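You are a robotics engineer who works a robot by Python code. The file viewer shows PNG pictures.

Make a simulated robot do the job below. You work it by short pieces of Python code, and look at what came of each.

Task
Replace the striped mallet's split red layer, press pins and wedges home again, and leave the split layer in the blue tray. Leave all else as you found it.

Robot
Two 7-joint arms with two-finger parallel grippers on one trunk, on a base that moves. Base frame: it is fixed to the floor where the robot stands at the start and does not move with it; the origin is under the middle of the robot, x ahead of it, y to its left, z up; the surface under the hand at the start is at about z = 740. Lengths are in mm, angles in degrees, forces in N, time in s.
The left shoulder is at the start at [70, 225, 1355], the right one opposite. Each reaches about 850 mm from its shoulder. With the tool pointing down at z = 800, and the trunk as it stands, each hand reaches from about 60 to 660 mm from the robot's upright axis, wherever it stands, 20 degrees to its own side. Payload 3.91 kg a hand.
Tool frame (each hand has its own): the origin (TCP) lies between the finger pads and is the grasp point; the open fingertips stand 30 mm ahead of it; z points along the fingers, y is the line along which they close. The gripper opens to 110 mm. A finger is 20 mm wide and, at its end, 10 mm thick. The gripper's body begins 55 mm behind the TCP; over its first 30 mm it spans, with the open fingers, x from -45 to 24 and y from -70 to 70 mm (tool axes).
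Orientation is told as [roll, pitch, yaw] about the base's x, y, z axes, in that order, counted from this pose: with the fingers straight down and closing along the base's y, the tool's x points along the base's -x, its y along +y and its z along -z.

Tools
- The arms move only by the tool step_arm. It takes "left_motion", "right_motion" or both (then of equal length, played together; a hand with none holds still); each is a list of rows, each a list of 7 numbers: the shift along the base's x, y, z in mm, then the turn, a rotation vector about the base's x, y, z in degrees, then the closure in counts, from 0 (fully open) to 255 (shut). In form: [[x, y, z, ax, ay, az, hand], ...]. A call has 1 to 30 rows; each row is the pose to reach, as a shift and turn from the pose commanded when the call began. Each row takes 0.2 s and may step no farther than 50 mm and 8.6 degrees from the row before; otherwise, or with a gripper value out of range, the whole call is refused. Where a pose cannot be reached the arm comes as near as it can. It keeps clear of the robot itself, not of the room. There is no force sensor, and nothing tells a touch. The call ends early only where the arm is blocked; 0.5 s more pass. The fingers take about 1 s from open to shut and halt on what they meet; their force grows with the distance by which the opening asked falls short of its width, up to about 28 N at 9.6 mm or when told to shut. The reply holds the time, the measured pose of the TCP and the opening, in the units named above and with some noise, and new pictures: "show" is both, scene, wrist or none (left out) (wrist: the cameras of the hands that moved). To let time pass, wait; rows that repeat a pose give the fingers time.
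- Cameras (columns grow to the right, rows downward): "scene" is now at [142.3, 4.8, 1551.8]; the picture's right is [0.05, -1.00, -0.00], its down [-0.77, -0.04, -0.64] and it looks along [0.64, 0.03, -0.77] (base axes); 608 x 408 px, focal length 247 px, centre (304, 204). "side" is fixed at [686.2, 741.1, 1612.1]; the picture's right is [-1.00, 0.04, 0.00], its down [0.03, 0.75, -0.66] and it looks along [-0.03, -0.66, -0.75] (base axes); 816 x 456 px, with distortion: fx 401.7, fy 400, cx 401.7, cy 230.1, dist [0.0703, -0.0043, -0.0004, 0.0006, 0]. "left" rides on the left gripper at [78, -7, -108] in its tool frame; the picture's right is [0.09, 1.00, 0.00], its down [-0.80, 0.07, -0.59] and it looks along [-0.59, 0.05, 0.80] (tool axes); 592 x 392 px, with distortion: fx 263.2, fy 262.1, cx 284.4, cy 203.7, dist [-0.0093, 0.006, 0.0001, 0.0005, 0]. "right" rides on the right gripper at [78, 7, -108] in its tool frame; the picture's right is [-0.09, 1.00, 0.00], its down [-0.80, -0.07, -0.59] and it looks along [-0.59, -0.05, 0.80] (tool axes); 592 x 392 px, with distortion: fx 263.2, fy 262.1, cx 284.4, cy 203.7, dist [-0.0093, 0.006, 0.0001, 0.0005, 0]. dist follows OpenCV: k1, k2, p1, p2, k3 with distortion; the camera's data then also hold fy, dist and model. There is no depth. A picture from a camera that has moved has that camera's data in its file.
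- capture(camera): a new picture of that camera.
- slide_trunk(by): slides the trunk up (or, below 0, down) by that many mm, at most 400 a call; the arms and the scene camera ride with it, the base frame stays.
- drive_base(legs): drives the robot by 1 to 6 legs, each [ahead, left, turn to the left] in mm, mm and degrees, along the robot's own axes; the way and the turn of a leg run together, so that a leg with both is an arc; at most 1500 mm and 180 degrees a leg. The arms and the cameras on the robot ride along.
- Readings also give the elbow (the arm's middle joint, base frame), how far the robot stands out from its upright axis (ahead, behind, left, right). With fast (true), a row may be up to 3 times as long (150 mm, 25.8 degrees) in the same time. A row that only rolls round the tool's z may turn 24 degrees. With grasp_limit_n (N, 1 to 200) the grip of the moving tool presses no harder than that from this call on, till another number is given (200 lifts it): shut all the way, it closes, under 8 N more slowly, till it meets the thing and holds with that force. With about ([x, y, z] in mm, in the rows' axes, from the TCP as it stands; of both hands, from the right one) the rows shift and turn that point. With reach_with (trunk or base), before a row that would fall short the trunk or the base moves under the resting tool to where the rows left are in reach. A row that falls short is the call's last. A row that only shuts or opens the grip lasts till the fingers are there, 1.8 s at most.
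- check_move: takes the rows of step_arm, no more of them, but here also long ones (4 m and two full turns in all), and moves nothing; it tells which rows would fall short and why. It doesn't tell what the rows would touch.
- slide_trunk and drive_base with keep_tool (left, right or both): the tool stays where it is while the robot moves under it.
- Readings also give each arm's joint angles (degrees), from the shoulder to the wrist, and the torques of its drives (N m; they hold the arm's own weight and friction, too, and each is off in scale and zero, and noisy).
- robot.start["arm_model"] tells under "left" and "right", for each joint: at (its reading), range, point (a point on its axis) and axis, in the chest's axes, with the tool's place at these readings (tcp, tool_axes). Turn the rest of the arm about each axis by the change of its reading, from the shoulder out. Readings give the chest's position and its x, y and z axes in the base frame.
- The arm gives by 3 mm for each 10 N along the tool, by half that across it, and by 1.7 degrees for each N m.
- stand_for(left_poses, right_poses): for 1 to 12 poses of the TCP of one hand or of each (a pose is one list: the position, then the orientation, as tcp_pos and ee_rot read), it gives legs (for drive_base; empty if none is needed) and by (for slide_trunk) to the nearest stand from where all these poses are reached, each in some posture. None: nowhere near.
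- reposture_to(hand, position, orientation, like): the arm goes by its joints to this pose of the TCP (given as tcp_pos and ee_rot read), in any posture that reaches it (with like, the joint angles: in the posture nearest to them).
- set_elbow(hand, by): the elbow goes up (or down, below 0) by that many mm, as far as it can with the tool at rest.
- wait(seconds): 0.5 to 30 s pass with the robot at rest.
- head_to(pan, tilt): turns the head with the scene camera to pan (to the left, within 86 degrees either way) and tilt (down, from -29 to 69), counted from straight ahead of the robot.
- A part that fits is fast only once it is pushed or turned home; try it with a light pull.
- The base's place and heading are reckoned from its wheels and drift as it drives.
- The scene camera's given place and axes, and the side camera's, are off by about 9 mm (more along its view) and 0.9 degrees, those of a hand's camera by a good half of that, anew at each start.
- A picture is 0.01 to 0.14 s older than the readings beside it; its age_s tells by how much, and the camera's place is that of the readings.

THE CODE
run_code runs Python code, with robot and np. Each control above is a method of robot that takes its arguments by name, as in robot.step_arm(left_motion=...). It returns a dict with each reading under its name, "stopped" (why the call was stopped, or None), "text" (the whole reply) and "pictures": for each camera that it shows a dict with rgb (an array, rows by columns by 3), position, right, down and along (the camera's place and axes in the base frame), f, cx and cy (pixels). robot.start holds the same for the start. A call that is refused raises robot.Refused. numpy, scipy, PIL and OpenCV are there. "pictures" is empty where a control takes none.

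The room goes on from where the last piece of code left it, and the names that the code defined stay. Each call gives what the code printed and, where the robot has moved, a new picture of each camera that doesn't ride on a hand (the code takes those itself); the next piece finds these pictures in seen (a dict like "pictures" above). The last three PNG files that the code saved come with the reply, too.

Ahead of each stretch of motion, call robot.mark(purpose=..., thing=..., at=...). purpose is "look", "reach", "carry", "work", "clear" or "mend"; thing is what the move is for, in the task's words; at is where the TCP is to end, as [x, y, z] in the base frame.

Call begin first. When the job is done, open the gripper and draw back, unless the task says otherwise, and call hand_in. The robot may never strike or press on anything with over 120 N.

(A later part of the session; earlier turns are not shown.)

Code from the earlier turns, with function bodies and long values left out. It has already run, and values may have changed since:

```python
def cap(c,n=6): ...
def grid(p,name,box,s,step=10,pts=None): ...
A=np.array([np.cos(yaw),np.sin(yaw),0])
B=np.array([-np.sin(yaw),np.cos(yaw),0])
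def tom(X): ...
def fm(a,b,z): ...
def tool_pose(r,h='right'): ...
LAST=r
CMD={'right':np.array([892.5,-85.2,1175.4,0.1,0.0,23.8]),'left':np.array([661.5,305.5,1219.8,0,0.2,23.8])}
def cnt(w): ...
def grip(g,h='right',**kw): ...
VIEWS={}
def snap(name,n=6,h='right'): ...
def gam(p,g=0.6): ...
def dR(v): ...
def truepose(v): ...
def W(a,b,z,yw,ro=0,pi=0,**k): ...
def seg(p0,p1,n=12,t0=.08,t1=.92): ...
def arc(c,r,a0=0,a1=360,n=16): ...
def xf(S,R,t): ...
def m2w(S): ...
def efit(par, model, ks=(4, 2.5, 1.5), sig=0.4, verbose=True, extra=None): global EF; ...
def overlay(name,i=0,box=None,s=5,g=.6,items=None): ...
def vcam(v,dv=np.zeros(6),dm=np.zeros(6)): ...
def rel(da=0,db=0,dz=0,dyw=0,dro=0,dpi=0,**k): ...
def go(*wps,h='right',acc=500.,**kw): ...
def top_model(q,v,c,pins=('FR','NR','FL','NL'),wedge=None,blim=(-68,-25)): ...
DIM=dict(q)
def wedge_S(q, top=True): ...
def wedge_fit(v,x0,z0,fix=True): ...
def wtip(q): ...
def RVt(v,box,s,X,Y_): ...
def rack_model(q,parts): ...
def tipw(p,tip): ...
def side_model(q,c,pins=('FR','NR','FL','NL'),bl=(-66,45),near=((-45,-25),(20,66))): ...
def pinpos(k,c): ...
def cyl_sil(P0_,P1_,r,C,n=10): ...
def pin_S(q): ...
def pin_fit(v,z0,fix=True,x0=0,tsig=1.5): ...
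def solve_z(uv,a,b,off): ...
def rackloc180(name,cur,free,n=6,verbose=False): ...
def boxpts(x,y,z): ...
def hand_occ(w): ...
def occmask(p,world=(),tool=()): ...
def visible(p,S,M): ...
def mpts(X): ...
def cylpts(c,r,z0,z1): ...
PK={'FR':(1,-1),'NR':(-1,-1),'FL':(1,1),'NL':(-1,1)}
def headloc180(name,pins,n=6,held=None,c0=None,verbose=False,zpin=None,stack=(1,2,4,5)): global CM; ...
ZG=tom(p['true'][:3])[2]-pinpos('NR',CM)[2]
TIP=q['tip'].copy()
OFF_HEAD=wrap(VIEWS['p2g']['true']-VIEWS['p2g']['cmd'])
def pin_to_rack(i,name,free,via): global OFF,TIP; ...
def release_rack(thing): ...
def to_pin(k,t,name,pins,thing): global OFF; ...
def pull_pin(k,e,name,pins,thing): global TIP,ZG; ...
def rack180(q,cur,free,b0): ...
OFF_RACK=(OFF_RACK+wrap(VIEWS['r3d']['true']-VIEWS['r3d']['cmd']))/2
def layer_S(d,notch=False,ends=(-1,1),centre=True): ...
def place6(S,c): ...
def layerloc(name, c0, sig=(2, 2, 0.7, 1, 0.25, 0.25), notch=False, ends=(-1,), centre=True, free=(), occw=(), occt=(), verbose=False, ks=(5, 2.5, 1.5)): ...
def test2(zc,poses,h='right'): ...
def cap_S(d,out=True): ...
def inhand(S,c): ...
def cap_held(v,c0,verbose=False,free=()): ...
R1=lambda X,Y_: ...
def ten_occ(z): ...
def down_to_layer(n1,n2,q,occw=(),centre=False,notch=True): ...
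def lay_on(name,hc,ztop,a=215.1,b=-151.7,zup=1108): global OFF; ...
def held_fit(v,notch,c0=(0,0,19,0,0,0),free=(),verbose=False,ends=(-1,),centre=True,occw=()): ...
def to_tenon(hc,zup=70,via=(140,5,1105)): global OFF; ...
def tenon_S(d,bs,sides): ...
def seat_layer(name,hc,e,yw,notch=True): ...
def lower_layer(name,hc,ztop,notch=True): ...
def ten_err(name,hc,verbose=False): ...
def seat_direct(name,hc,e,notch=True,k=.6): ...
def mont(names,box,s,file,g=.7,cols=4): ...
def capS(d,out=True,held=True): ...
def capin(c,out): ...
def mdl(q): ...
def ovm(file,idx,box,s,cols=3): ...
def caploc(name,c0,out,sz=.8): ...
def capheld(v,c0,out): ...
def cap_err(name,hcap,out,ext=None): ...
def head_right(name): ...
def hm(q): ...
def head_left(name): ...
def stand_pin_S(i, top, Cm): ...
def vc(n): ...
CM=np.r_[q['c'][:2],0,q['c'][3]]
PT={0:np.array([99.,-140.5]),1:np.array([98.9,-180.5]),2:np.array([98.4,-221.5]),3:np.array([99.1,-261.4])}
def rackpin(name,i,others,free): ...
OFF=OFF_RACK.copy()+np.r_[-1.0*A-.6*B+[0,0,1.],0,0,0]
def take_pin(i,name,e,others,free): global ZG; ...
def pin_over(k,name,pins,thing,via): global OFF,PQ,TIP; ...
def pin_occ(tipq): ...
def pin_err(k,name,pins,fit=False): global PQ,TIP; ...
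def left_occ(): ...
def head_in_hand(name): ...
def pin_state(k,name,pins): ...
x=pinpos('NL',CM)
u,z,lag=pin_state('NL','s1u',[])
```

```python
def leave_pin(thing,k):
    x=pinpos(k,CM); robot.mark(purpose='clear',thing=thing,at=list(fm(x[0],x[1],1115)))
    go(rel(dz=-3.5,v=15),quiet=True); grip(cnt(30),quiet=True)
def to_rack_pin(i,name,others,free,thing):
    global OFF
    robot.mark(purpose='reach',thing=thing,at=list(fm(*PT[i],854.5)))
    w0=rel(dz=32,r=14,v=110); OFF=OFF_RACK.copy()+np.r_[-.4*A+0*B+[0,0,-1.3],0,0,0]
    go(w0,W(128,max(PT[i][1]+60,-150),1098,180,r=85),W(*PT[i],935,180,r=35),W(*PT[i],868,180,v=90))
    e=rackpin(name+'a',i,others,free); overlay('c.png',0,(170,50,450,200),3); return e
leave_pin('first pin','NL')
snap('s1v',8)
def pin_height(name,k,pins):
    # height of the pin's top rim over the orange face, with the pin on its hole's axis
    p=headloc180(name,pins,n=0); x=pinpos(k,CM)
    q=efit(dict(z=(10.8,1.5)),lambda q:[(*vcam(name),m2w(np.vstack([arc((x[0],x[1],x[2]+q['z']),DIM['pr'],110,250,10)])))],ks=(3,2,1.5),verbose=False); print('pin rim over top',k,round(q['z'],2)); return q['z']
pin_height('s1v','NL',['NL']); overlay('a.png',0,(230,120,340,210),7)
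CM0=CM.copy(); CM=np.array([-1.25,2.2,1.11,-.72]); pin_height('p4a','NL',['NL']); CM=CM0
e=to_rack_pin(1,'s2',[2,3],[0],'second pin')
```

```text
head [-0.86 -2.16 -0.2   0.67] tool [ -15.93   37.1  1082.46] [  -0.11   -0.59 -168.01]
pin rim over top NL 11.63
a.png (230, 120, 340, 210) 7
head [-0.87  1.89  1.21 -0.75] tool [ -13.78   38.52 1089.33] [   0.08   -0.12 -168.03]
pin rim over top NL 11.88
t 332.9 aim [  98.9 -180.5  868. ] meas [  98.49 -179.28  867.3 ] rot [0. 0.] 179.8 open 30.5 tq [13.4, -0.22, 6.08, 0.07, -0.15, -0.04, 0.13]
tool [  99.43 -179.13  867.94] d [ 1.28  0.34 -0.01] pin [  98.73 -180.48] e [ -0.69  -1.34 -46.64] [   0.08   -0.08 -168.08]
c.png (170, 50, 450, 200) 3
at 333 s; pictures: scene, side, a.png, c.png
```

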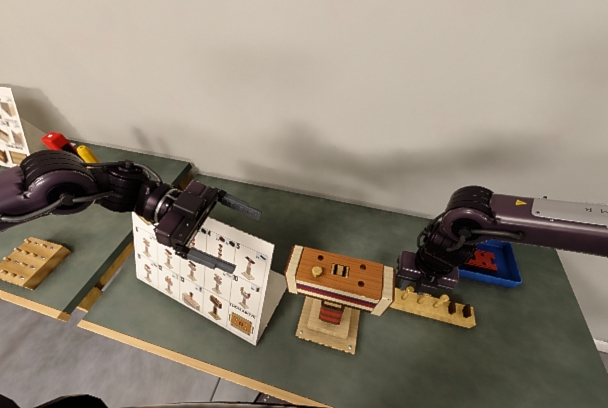

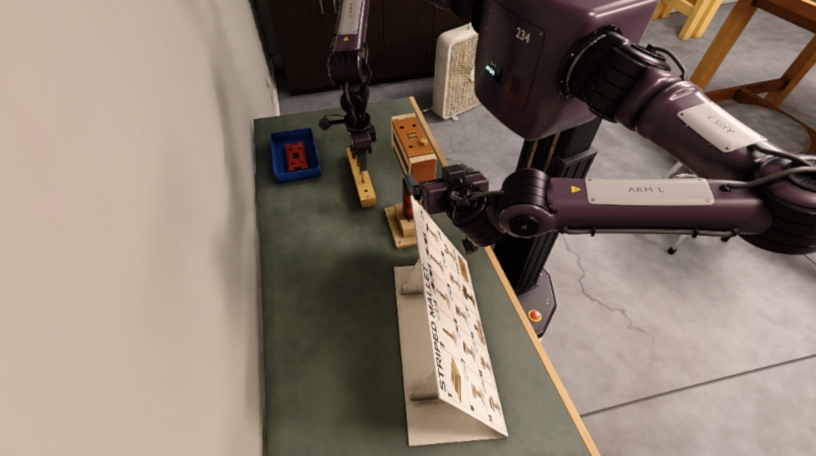

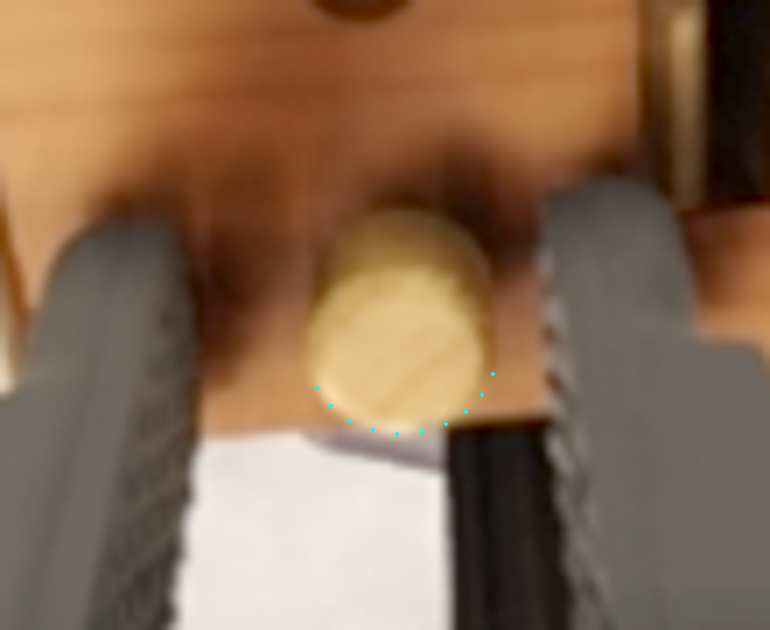

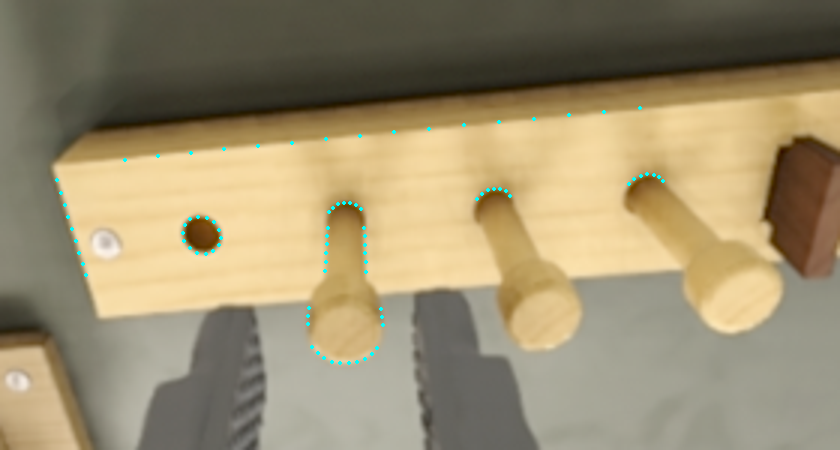

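```python
def take_pin(i,name,e,others,free):
    global ZG
    go(rel(da=e[0]*.6,db=e[1]*.7,dz=e[2]+33.6,v=25))
    e=rackpin(name+'b',i,others,free); ZG=-e[2]
    assert 31.5<ZG<35.8 and abs(e[0])<3 and abs(e[1])<3,(e)
    grip(255); assert 13.5<LAST['right_opening']<16
    p=snap(name+'g',4); ZG=ZG+truepose(name+'g')[2]-truepose(name+'b')[2]; print('ZG',ZG)
def pin_over(k,name,pins,thing,via,tilt=-.5):
    global OFF,TIP,PQ
    x=pinpos(k,CM); robot.mark(purpose='carry',thing=thing+' (into its hole)',at=list(fm(x[0],x[1],1049.7+ZG+12)))
    w0=rel(dz=32,v=50); w1=rel(dz=110,r=60,v=170); OFF=OFF_HEAD.copy()+np.r_[1.7*A+.5*B+[0,0,1.2],0,-.2,-.3]
    z=1049.7+ZG+79.5
    go(w0,w1,W(*via,180,0,tilt,r=70),W(x[0],x[1],z+28,180,0,tilt,r=16),W(x[0],x[1],z+5.5,180,0,tilt,v=40))
    return pin_err(k,name,pins,True)
CM=np.array([-.6,-1.2,0,.2])
take_pin(1,'s2',e,[2,3],[0])
e=pin_over('FL','s2o',['NL'],'second pin',(130,-95,1190),tilt=-.7)
```

```text
t 333.9 aim [  98.48 -181.44  854.96] meas [  98.78 -180.77  854.  ] rot [0. 0.] 179.8 open 30.5 tq [13.12, 1.04, 6.24, 0.1, -0.06, -0.02, 0.01]
tool [  99.55 -180.2   854.23] d [1.06 0.94 0.2 ] pin [  98.77 -180.36] e [ -0.78  -0.15 -32.93] [   0.11   -0.12 -168.08]
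t 334.9 aim [  98.48 -181.44  854.96] meas [  98.41 -180.59  853.6 ] rot [0.1 0. ] 179.8 open 14.6 tq [13.44, 0.72, 6.01, 0.0, -0.1, -0.01, 0.07]
ZG 32.53983935321901
t 339.8 aim [  14.21   35.49 1167.24] meas [  14.51   34.88 1167.8 ] rot [ 0.1 -0.8] 180.2 open 14.6 tq [12.48, 3.91, 5.1, -6.8, -0.14, 0.07, -0.03]
pin [ 0.28 -0.05 32.42] 0.3898296381657196 0.1542458249740878 tip [  0.82  -0.27 111.92]
b.png (220, 80, 340, 200) 7
head [-1.42 -0.77 -0.63  0.39] tool [  13.81   34.56 1167.32] [   0.17   -0.77 -167.71]
a.png (150, 50, 420, 190) 5
tip err [-0.14 -1.47  6.39]
at 340 s; pictures: scene, side, b.png, a.png
```

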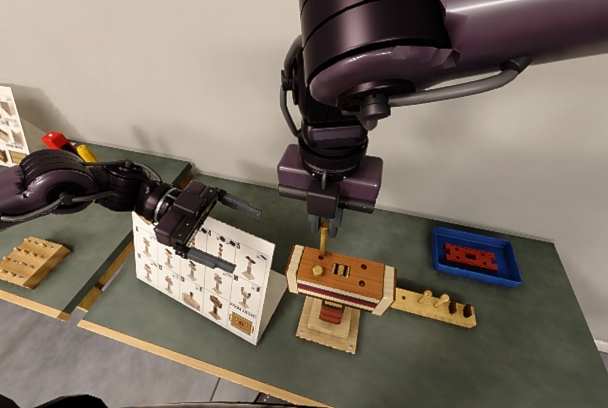

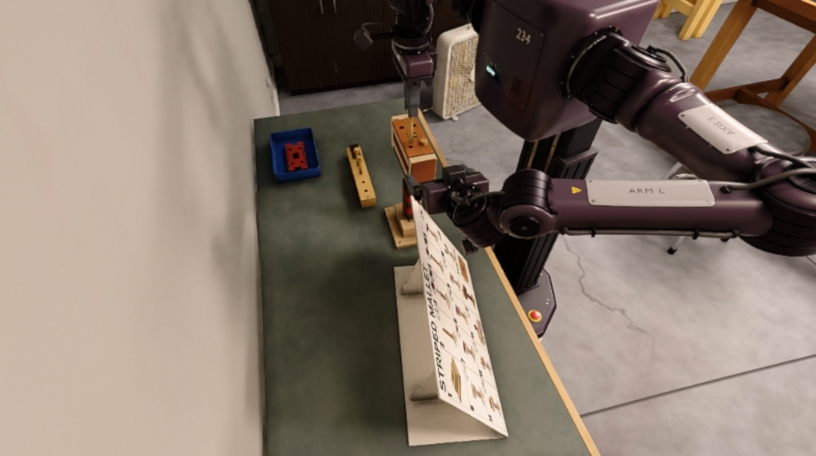

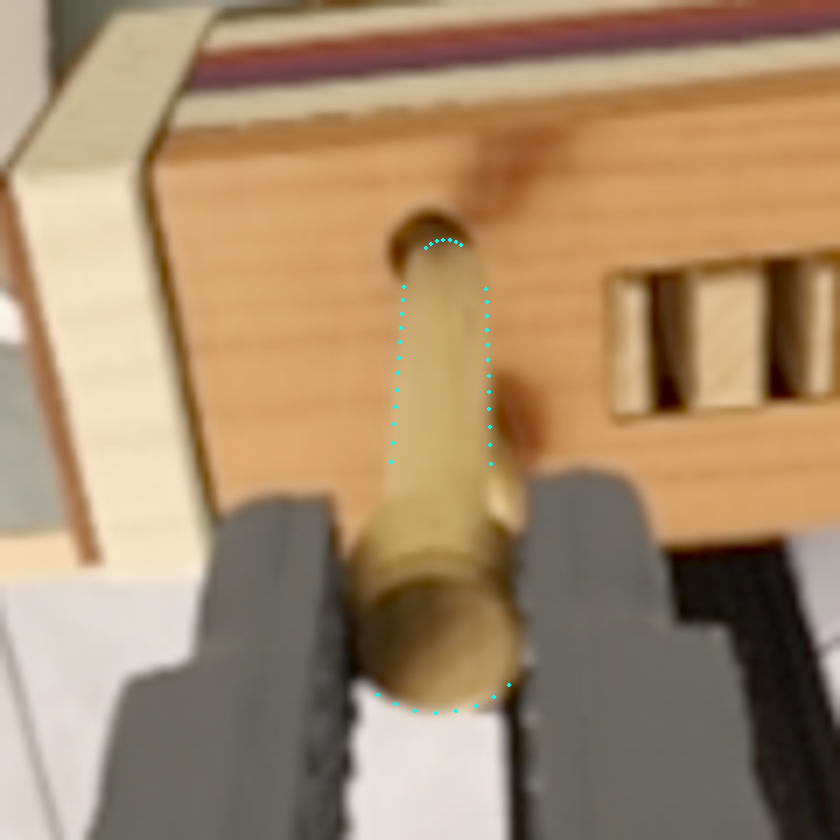

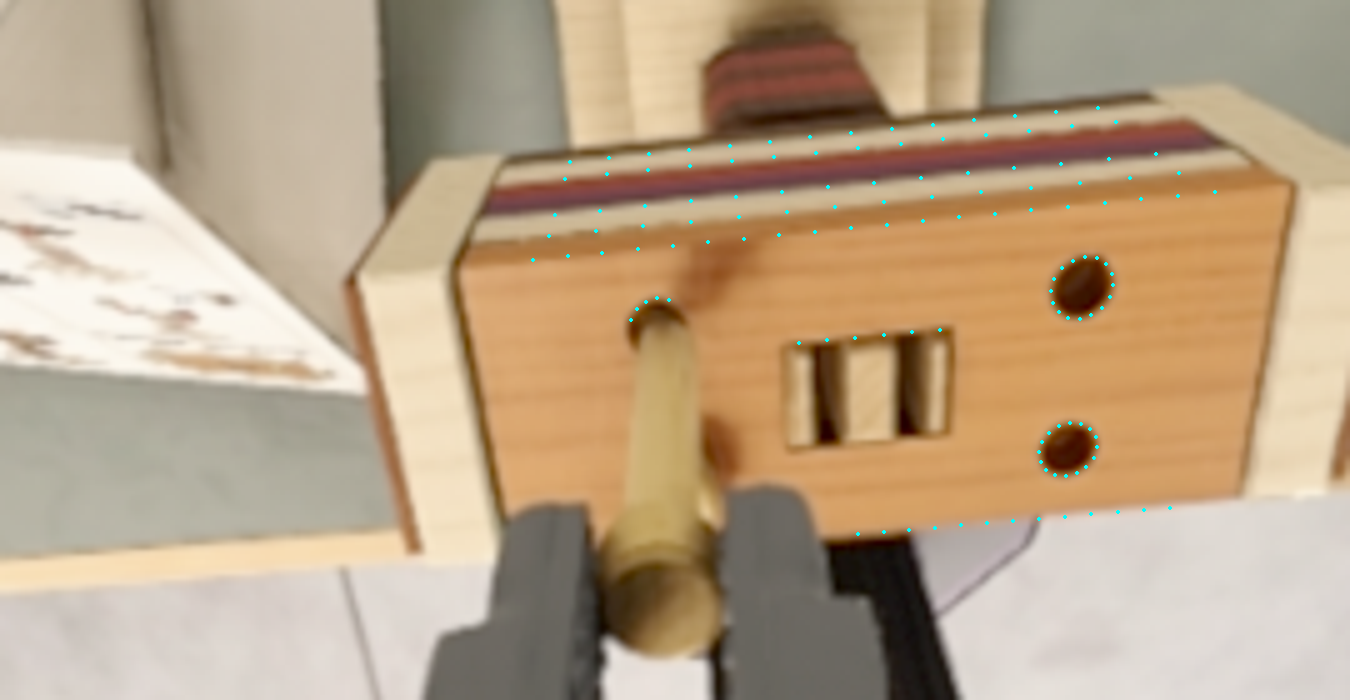

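```python
def feed_pin(k,name,pins,e,da=0,dpi=0):
    go(rel(da=-e[0]*.75+da,db=-e[1]*.75,dz=-(e[2]-2),dpi=dpi,v=15),rel(da=-e[0]*.75+da,db=-e[1]*.75,dz=-(e[2]+9),dpi=dpi,v=18))
    u,z,lag=pin_state(k,name+'q',pins); u[2]+=z-PQ['c'][2]; print('u',u)
    return u,lag
u,lag=feed_pin('FL','s2',['NL'],e,da=-.5,dpi=.3)
grid(gam(VIEWS['s2q'],.7),'a.png',(220,80,340,200),7)
```

```text
t 341.3 aim [  13.82   36.6  1151.85] meas [  13.67   36.19 1150.4 ] rot [ 0.1 -0.7] 180.2 open 14.6 tq [11.55, 4.28, 5.36, -6.24, 0.06, -0.01, 0.15]
head [-1.73 -0.48 -1.11  0.38] tool [  12.77   36.38 1150.63] [   0.09   -0.7  -167.67]
>> underside over top [-0.31  0.12 69.97] in hand z 32.14 lag -3.1
u [-0.31  0.12 69.69]
at 341 s; pictures: scene, side, a.png
```

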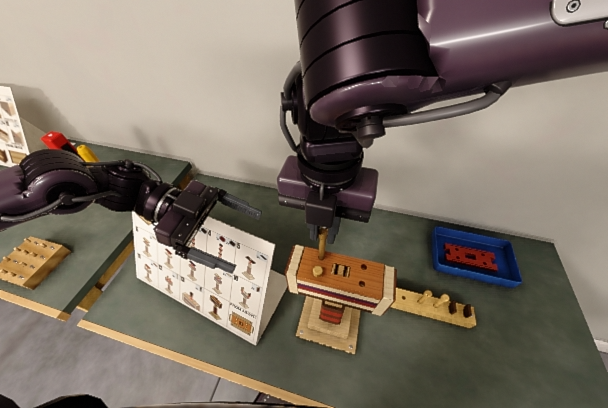

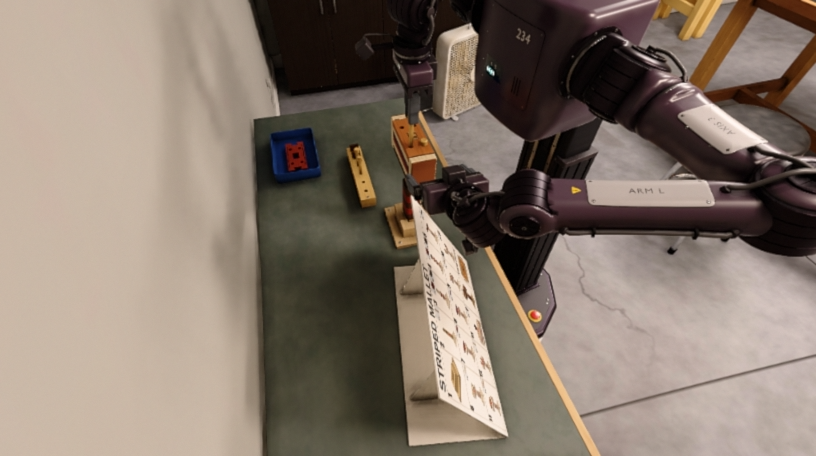

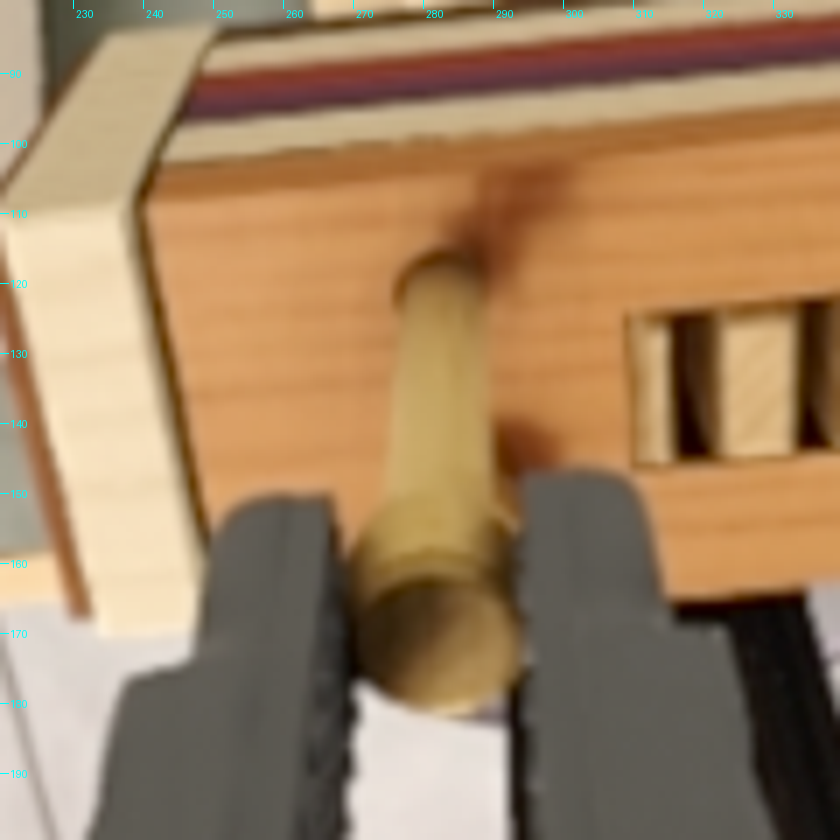

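```python
def press_pin(k,name,pins,thing):
    t=truepose(name+'q'); d=t[2]-(1049.63+ZG-1.5)
    x=pinpos(k,CM); robot.mark(purpose='work',thing=thing+' (press home)',at=list(fm(x[0],x[1],1081.5)))
    go(rel(dz=-(d-20),v=40),rel(dz=-(d+7.5),v=16))
    u,z,lag=pin_state(k,name+'t',pins); print('TCP over top',truepose(name+'t')[2]-1049.63,truepose(name+'t')[2]-1049.63-CM[2])
    grid(gam(VIEWS[name+'t'],.7),'a.png',(200,60,400,200),6)
press_pin('FL','s2',['NL'],'second pin')
```

```text
t 344.7 aim [  13.82   36.6  1074.39] meas [  12.93   37.98 1081.5 ] rot [0.  0.1] 180.1 open 14.6 tq [6.74, 1.14, 1.08, -1.36, 0.12, 0.02, 0.03]
head [-1.19  0.27 -0.89  0.04] tool [  12.68   37.66 1081.39] [   0.07    0.01 -167.77]
>> underside over top [-0.76  0.75  0.71] in hand z 31.94 lag 5.11
TCP over top 31.757606553730056 32.652473589619035
at 345 s; pictures: scene, side, a.png
```

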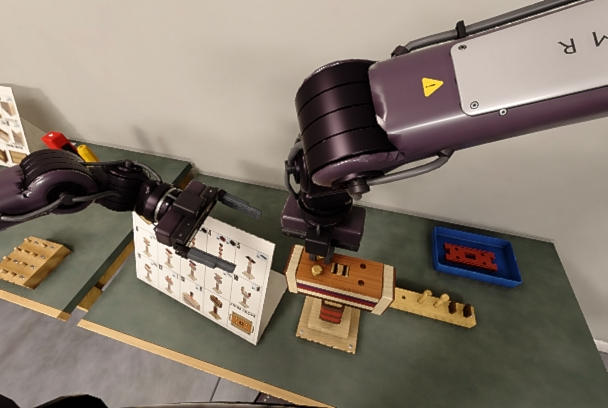

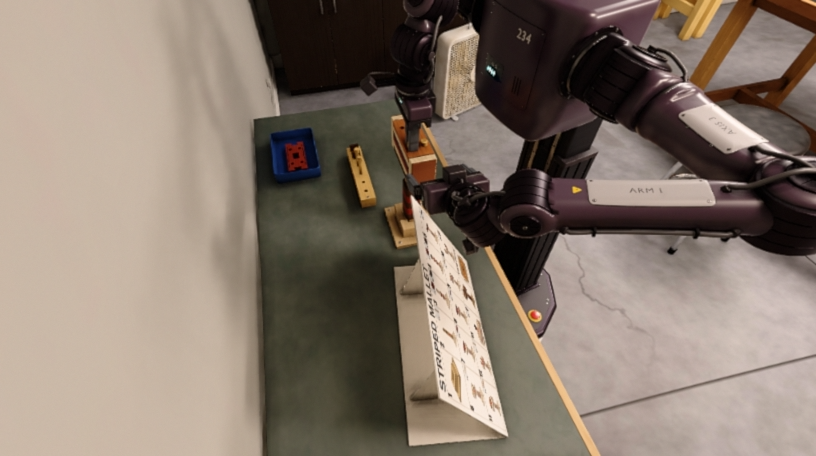

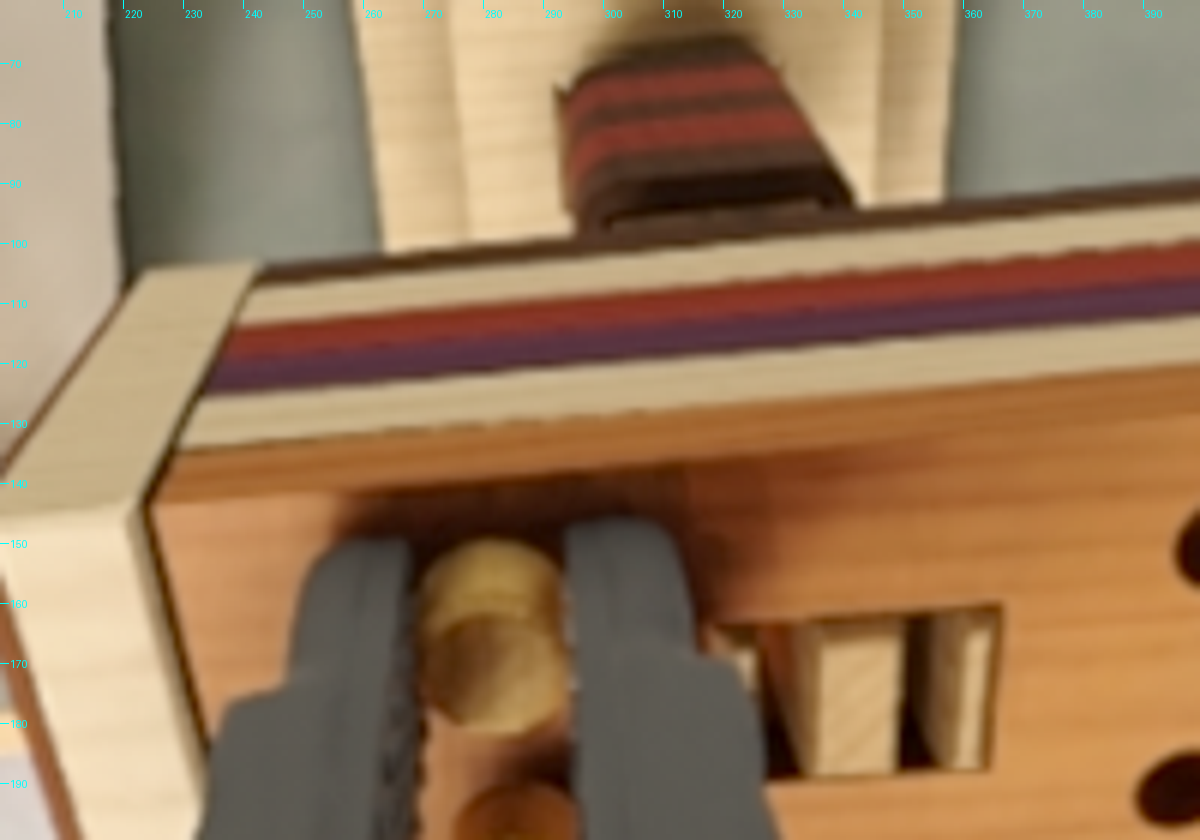

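```python
def pull_check(k,name,pins,thing):
    x=pinpos(k,CM); robot.mark(purpose='work',thing=thing+' (light pull to check)',at=list(fm(x[0],x[1],1083.5)))
    go(rel(dz=10.5,v=15)); u,z,lag=pin_state(k,name+'u',pins)
pull_check('FL','s2',['NL'],'second pin')
mont(['p3g','s2t','s2u'],(215,110,370,210),4,'a.png',cols=3)
```

```text
t 345.8 aim [  13.82   36.6  1084.89] meas [  14.3    36.26 1082.  ] rot [ 0.  -0.4] 180.2 open 14.6 tq [14.5, 4.16, 6.63, -6.17, -0.17, 0.09, -0.02]
head [-0.78 -1.18 -0.88  0.33] tool [  13.8    36.18 1082.56] [  -0.     -0.46 -167.74]
>> underside over top [-0.12  0.69  1.76] in hand z 32.05 lag -4.21
at 346 s; pictures: scene, side, a.png
```

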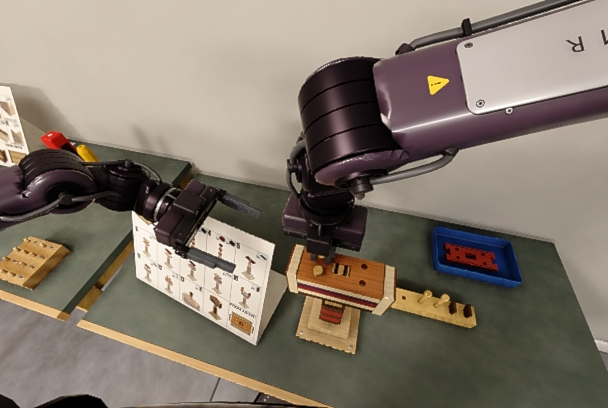

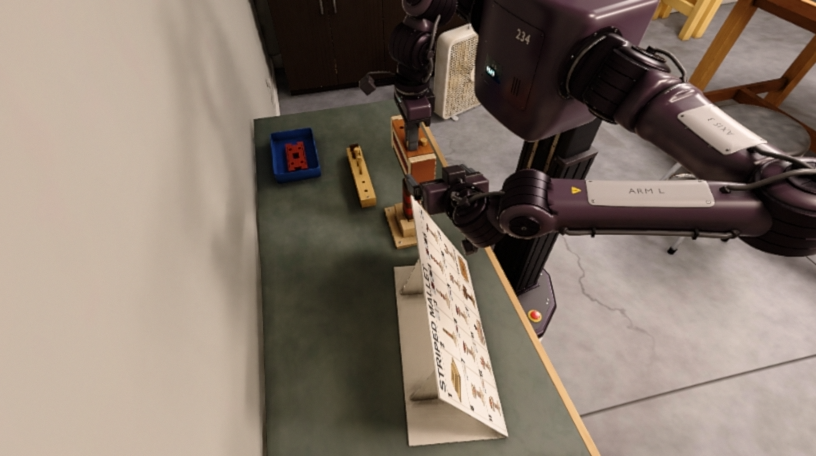

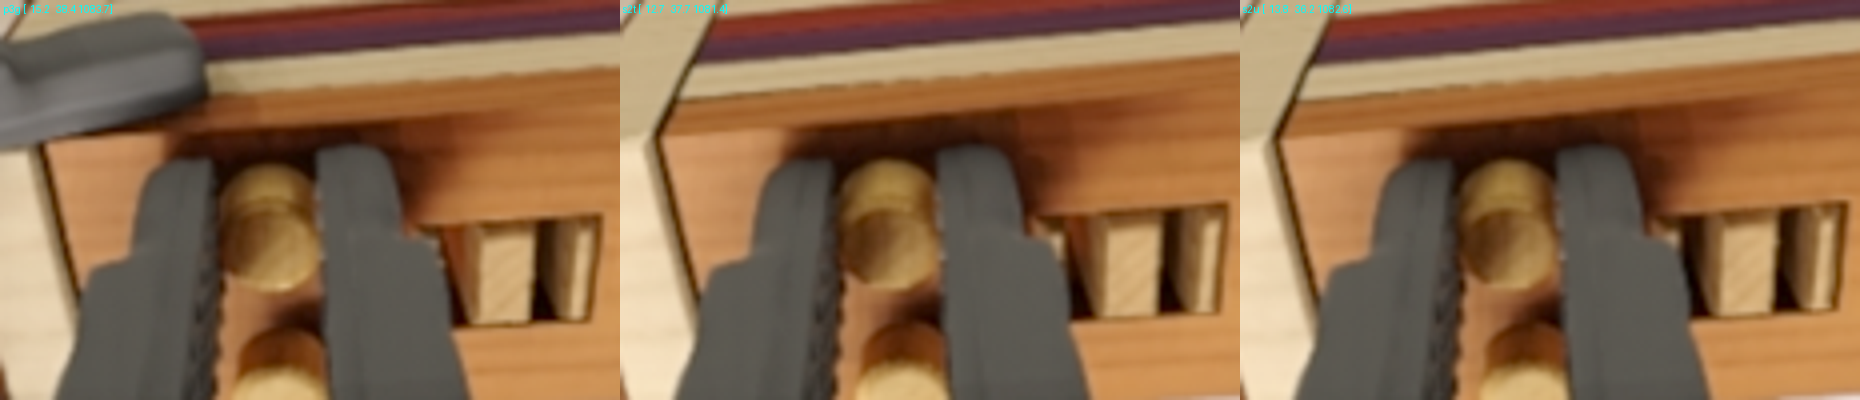

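```python
def leave_pin(thing,k):
    x=pinpos(k,CM); robot.mark(purpose='clear',thing=thing,at=list(fm(x[0],x[1],1115)))
    go(rel(dz=-2.5,v=15),quiet=True); grip(cnt(30),quiet=True)
def pin_h2(name,k,pins,c0):
    # joint fit of the head and this pin's rim, rim height free
    p=VIEWS[name]; D=DIM; w,z=D['w'],D['z']
    S1_=[seg((w,-68,z),(w,68,z),20),seg((-w,-68,z),(-w,68,z),24),seg((10.1,-14.8,z),(10.1,14.8,z),6)]+[arc((PK[j][0]*D['pa'],PK[j][1]*D['pb'],z),5.3,0,360,16) for j in PK if j not in pins]
    S1_=np.vstack(S1_); Tm=lambda S,c:m2w(xf(S,dR([0,0,c[3]]),c[:3]))
    v1=visible(p,Tm(S1_,c0),occmask(p,[mpts(cylpts(pinpos(j,c0),8.5,z,z+13)) for j in pins])); S1_=S1_[v1]
    P=lambda q:np.vstack([arc((PK[k][0]*D['pa']+q['o'][0],PK[k][1]*D['pb']+q['o'][1],z+q['h']+10.8),D['pr'],100,260,12),arc((PK[k][0]*D['pa']+q['o'][0],PK[k][1]*D['pb']+q['o'][1],z+q['h']+.3),D['pr'],-70,70,12)])
    q=efit(dict(c=(c0,[2,2,.3,.7]),h=(0,1.5),o=([0,0],[.01,.4])),lambda q:[(*vcam(name),Tm(np.vstack([S1_,P(q)]),q['c']))],ks=(4,2.5,1.5),verbose=False)
    print(name,k,'head',q['c'],'proud',round(q['h'],2),q['o']); return q['h']
leave_pin('second pin','FL'); snap('s2v',8)
for n,k,pins,c0 in [('p1a','FR',['FR','NR','FL','NL'],[-1,2,.5,-.5]),('p2a','NR',['NR','FL','NL'],[-1,2,1,-.7]),('p3a','FL',['FL','NL'],[-1,2,1,-.7]),('p4a','NL',['NL'],[-1,2,1,-.7]),('s1v','NL',['NL'],[-.8,-1.5,0,.5]),('s2v','FL',['FL','NL'],[-.8,-1,0,.3])]:
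    pin_h2(n,k,pins,np.array(c0,float))
overlay('a.png',0,(200,100,400,230),6)
mont(['p3a','s2v'],(215,110,370,210),6,'b.png',cols=2)
```

```text
p1a FR head [-1.13  1.88  0.39 -1.01] proud 0.81 [-0. -0.]
p2a NR head [-0.86  2.26  0.85 -0.81] proud 0.99 [0.   0.24]
p3a FL head [-0.97  2.45  0.56 -0.93] proud 0.37 [-0.    0.69]
p4a NL head [-0.9   1.84  1.08 -0.79] proud 0.7 [-0.    0.45]
s1v NL head [-0.84 -2.14 -0.07  0.87] proud 0.59 [ 0.   -0.11]
s2v FL head [-1.45 -2.91 -0.39  0.58] proud 1.56 [-0.    0.09]
a.png (200, 100, 400, 230) 6
at 347 s; pictures: scene, side, a.png, b.png
```

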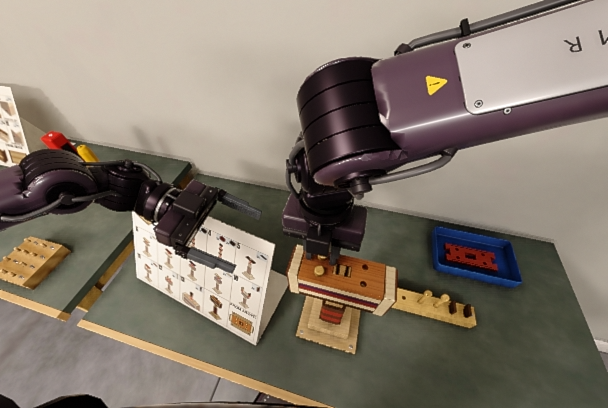

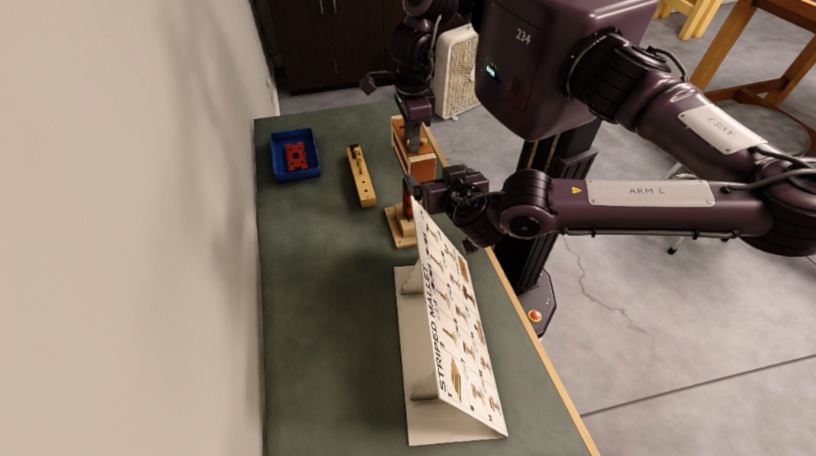

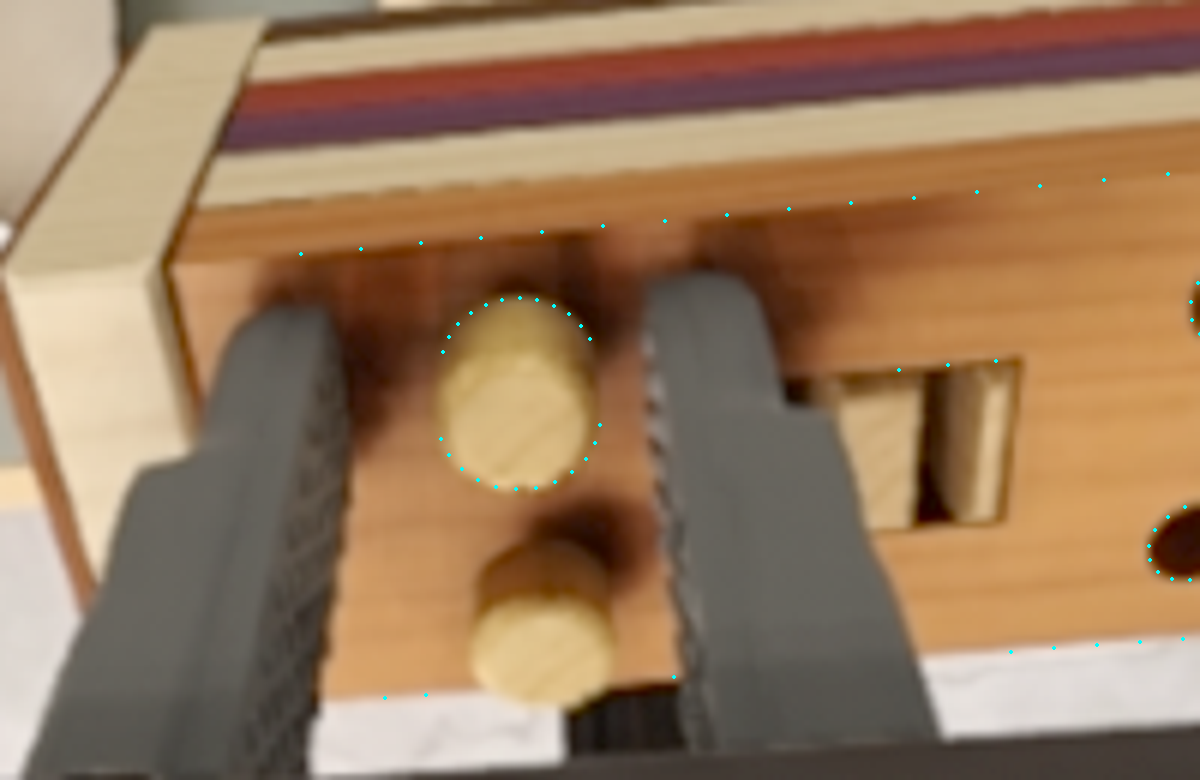

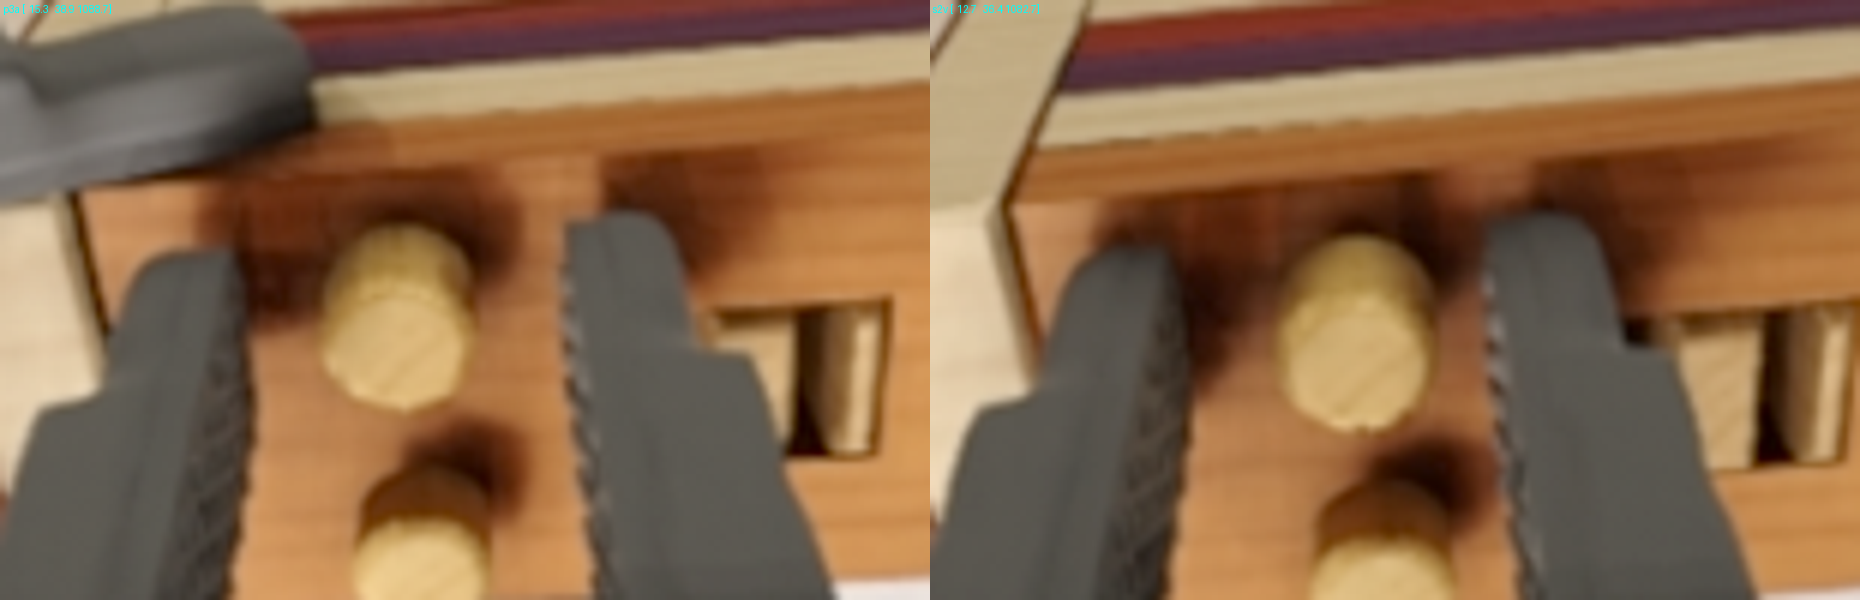

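```python
def pin_h3(name,pins,c0,verbose=True):
    p=VIEWS[name]; D=DIM; w,z=D['w'],D['z']
    S1_=[seg((w,-68,0),(w,68,0),24),seg((-w,-68,0),(-w,68,0),30),seg((10.1,-14.8,0),(10.1,14.8,0),6)]+[arc((PK[j][0]*D['pa'],PK[j][1]*D['pb'],0),5.3,0,360,16) for j in PK if j not in pins]
    S1_+=[seg((w,-66,-k*D['t']),(w,66,-k*D['t']),14) for k in(1,2,4,5)]
    S1_=np.vstack(S1_); c0=np.r_[c0[:2],z+c0[2],c0[3],0,0]; Tm=lambda S,c:m2w(place6(S,c))
    cm=np.r_[c0[:2],c0[2]-z,c0[3]]
    occ=left_occ0(p)
    S1_=S1_[visible(p,Tm(S1_,c0),occmask(p,occ+[mpts(cylpts(pinpos(j,cm),8.5,z,z+13)) for j in pins]))]
    def P(q):
        S=[]
        for k in pins:
            a,b=PK[k][0]*D['pa'],PK[k][1]*D['pb']+q[k][1]
            Cm=tom(vcam(name)[2]); an=np.degrees(np.arctan2(b-Cm[1],a-Cm[0]))
            S+=[arc((a,b,q[k][0]+10.8),D['pr'],an-75,an+75,12),arc((a,b,q[k][0]+.3),D['pr'],an+180-65,an+180+65,12)]
        return np.vstack(S)
    q0={k:[.7,0] for k in pins}; v=visible(p,Tm(P(q0),c0),occmask(p,occ))
    q=efit(dict(c=(c0,[2,2,.5,.7,.5,.4]),**{k:([.7,0],[1.5,.4]) for k in pins}),lambda q:[(*vcam(name),Tm(np.vstack([S1_,P(q)[v]]),q['c']))],ks=(4,2.5,1.5),verbose=False)
    print(name,'head',q['c'],{k:q[k].round(2).tolist() for k in pins}); return q
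def left_occ0(p):
    T,Rt=tool_pose(p['r'],'left'); return [o@Rt.T+T for o in hand_occ(p['r']['left_opening'])]
for n,pins,c0 in [('p1a',['FR','NR','FL','NL'],[-1,2,.5,-.5]),('p2a',['NR','FL','NL'],[-1,2,1,-.7]),('p3a',['FL','NL'],[-1,2,1,-.7]),('p3g',['FL','NL'],[-1,2,1,-.7]),('p4a',['NL'],[-1,2,1,-.7]),('s1v',['NL'],[-.8,-1.5,0,.5]),('s2t',['FL','NL'],[-1.2,.3,-.5,0]),('s2u',['FL','NL'],[-.8,-1.2,0,.3]),('s2v',['FL','NL'],[-1.4,-2.9,0,.3])]:
    pin_h3(n,pins,np.array(c0,float))
overlay('a.png',0,(200,80,480,230),5)
```

```text
p1a head [  -1.22    1.88 1049.76   -0.76   -0.24   -0.13] {'FR': [1.02, -0.09], 'NR': [1.34, -0.13], 'FL': [0.59, 0.3], 'NL': [1.47, -0.09]}
p2a head [  -0.98    2.29 1050.07   -0.58   -0.56   -0.15] {'NR': [1.14, 0.26], 'FL': [0.9, 0.46], 'NL': [1.22, 0.38]}
p3a head [  -1.13    2.43 1049.84   -0.74   -0.4    -0.13] {'FL': [0.45, 0.65], 'NL': [0.6, 0.62]}
p3g head [  -1.35    1.89 1050.     -0.71   -0.47   -0.21] {'FL': [0.51, 0.1], 'NL': [0.05, 0.35]}
p4a head [  -1.02    1.81 1050.42   -0.63   -0.42   -0.16] {'NL': [0.78, 0.5]}
s1v head [  -0.81   -2.25 1049.59    0.53    0.59    0.1 ] {'NL': [0.7, -0.08]}
s2t head [  -1.09    0.37 1048.93    0.06    0.03    0.03] {'FL': [2.13, 0.51], 'NL': [0.14, 0.51]}
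s2u head [  -0.59   -1.12 1049.09    0.19    0.38    0.18] {'FL': [2.07, 0.68], 'NL': [0.39, 0.03]}
s2v head [  -1.5    -3.13 1049.08    0.11    0.66   -0.06] {'FL': [1.82, 0.42], 'NL': [0.69, 0.37]}
a.png (200, 80, 480, 230) 5
at 347 s; pictures: a.png
```

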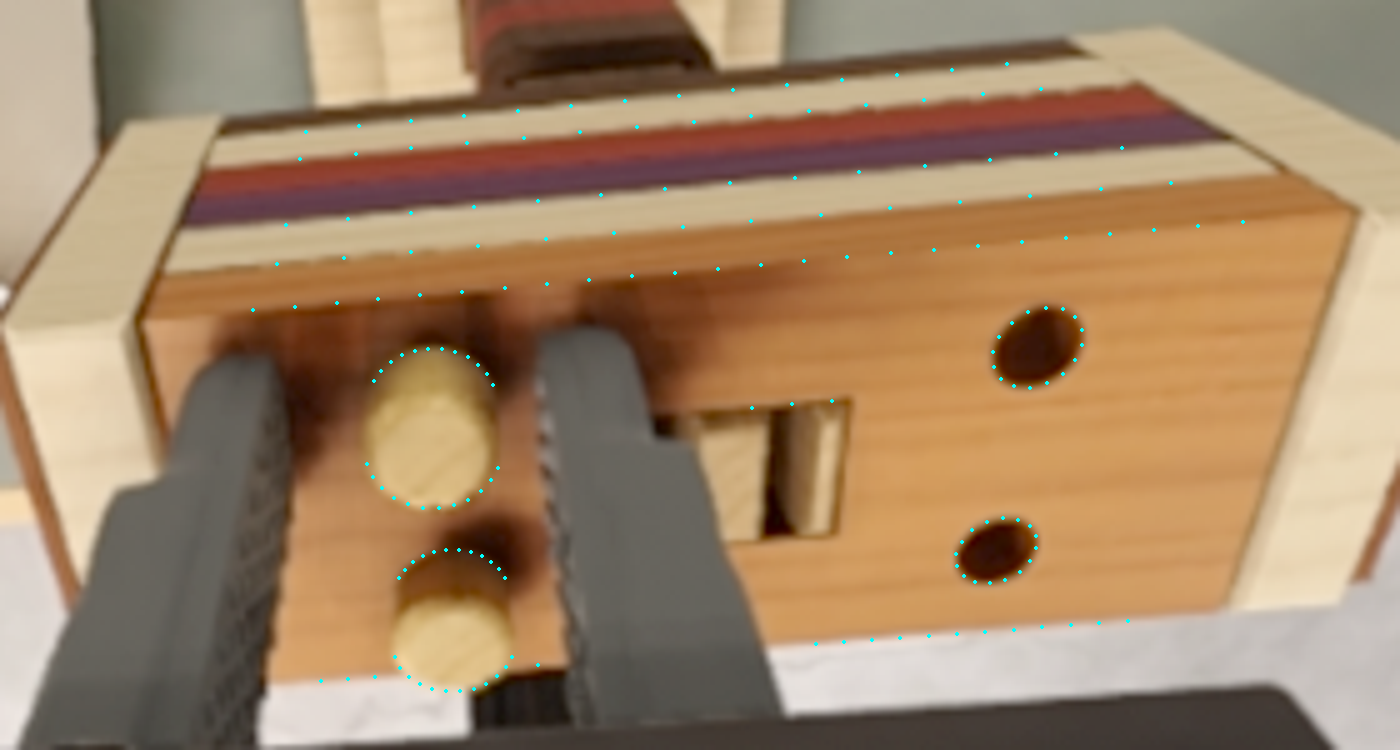

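```python
x=pinpos('FL',CM); robot.mark(purpose='work',thing='second pin (press fully home)',at=list(fm(x[0],x[1],1081)))
grip(255); snap('s2w',8); q=pin_h3('s2w',['FL','NL'],np.array([-1,-.5,0,.2])); print(tom(truepose('s2w')[:3]))
go(rel(da=.6,db=-.5,dz=-12,v=14))
snap('s2x',8); q=pin_h3('s2x',['FL','NL'],np.array([-1,0,-.5,.1])); print(tom(truepose('s2x')[:3]),truepose('s2x')[2]-CMD['right'][2])
mont(['s2t','s2w','s2x'],(215,110,370,210),4,'a.png',cols=3)
```

```text
t 347.9 aim [  13.82   36.6  1082.39] meas [  13.2    36.39 1081.9 ] rot [ 0.1 -0.3] 180.2 open 14.4 tq [12.73, 2.82, 5.43, -5.62, 0.04, 0.07, 0.11]
s2w head [  -1.34   -0.75 1048.91    0.07    0.42   -0.12] {'FL': [1.74, 0.6], 'NL': [0.41, 0.53]}
[  13.25   36.54 1082.03]
t 349.4 aim [  14.42   36.1  1070.39] meas [  15.13   38.23 1081.3 ] rot [0.2 0.1] 180.1 open 14.4 tq [5.06, -0.29, -0.1, -1.48, 0.24, 0.04, 0.06]
s2x head [  -0.72    0.25 1048.97    0.02   -0.05    0.23] {'FL': [1.81, 0.39], 'NL': [0.44, 0.56]}
[  13.53   37.45 1081.28] 9.005611978226852
at 349 s; pictures: scene, side, a.png
```

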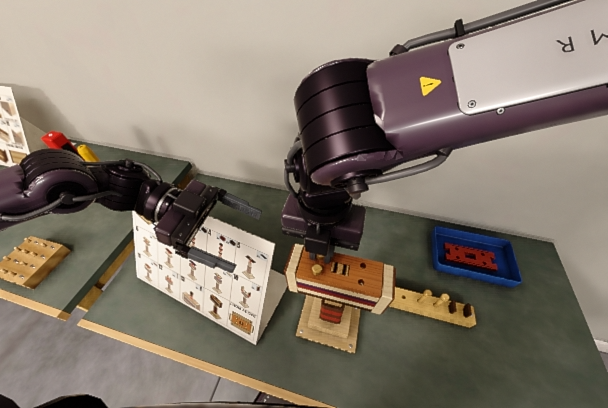

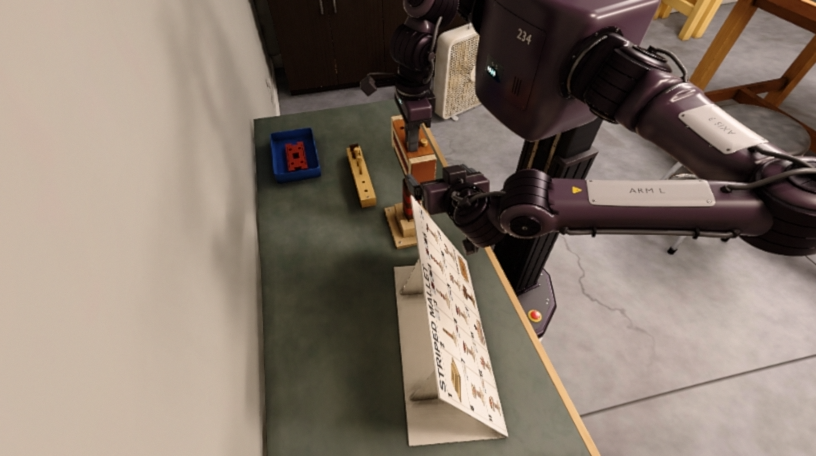

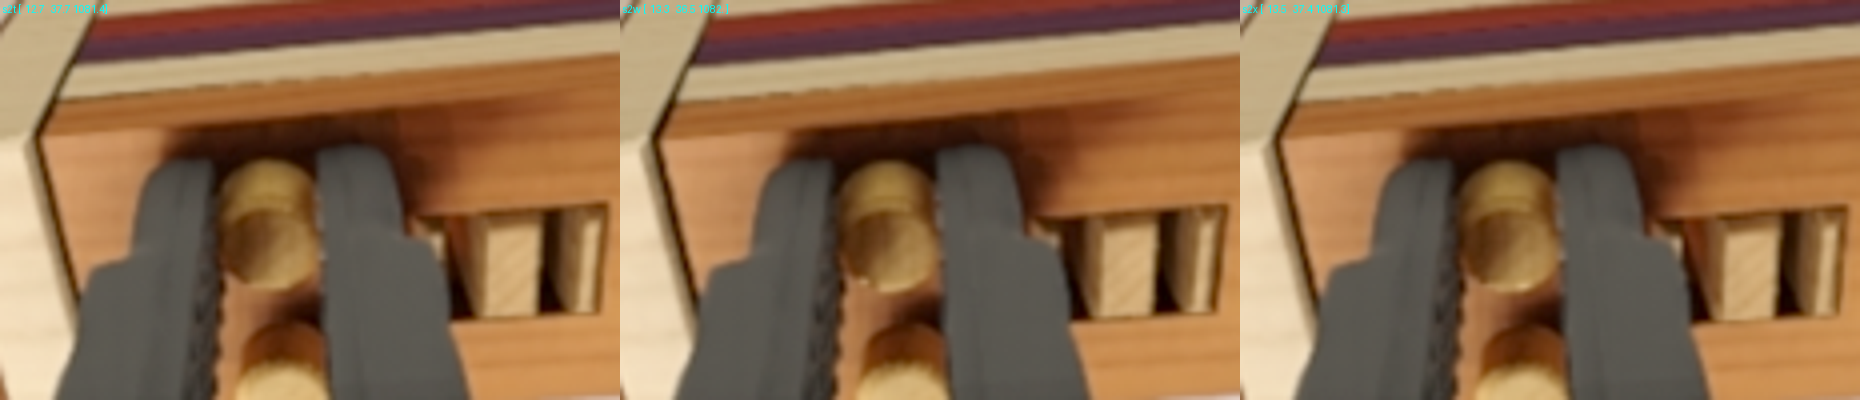

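```python
robot.mark(purpose='clear',thing='second pin',at=list(fm(x[0],x[1],1115)))
go(rel(dz=12,v=25),quiet=True); grip(cnt(30),quiet=True)
e=to_rack_pin(2,'s3',[3],[0,1],'third pin')
pl=cap('left',16); grid(gam(pl,.9),'b.png',(245,112,320,152),20,step=5)
```

```text
t 355.0 aim [  98.4 -221.5  868. ] meas [  98.34 -220.98  867.1 ] rot [0. 0.] 179.9 open 30.4 tq [12.12, -0.71, 6.28, 0.09, -0.16, -0.06, 0.12]
tool [  99.19 -220.88  867.33] d [1.4  0.09 0.08] pin [  98.86 -221.4 ] e [ -0.33  -0.52 -46.03] [   0.06   -0.08 -168.01]
c.png (170, 50, 450, 200) 3
at 355 s; pictures: scene, side, c.png, b.png
```

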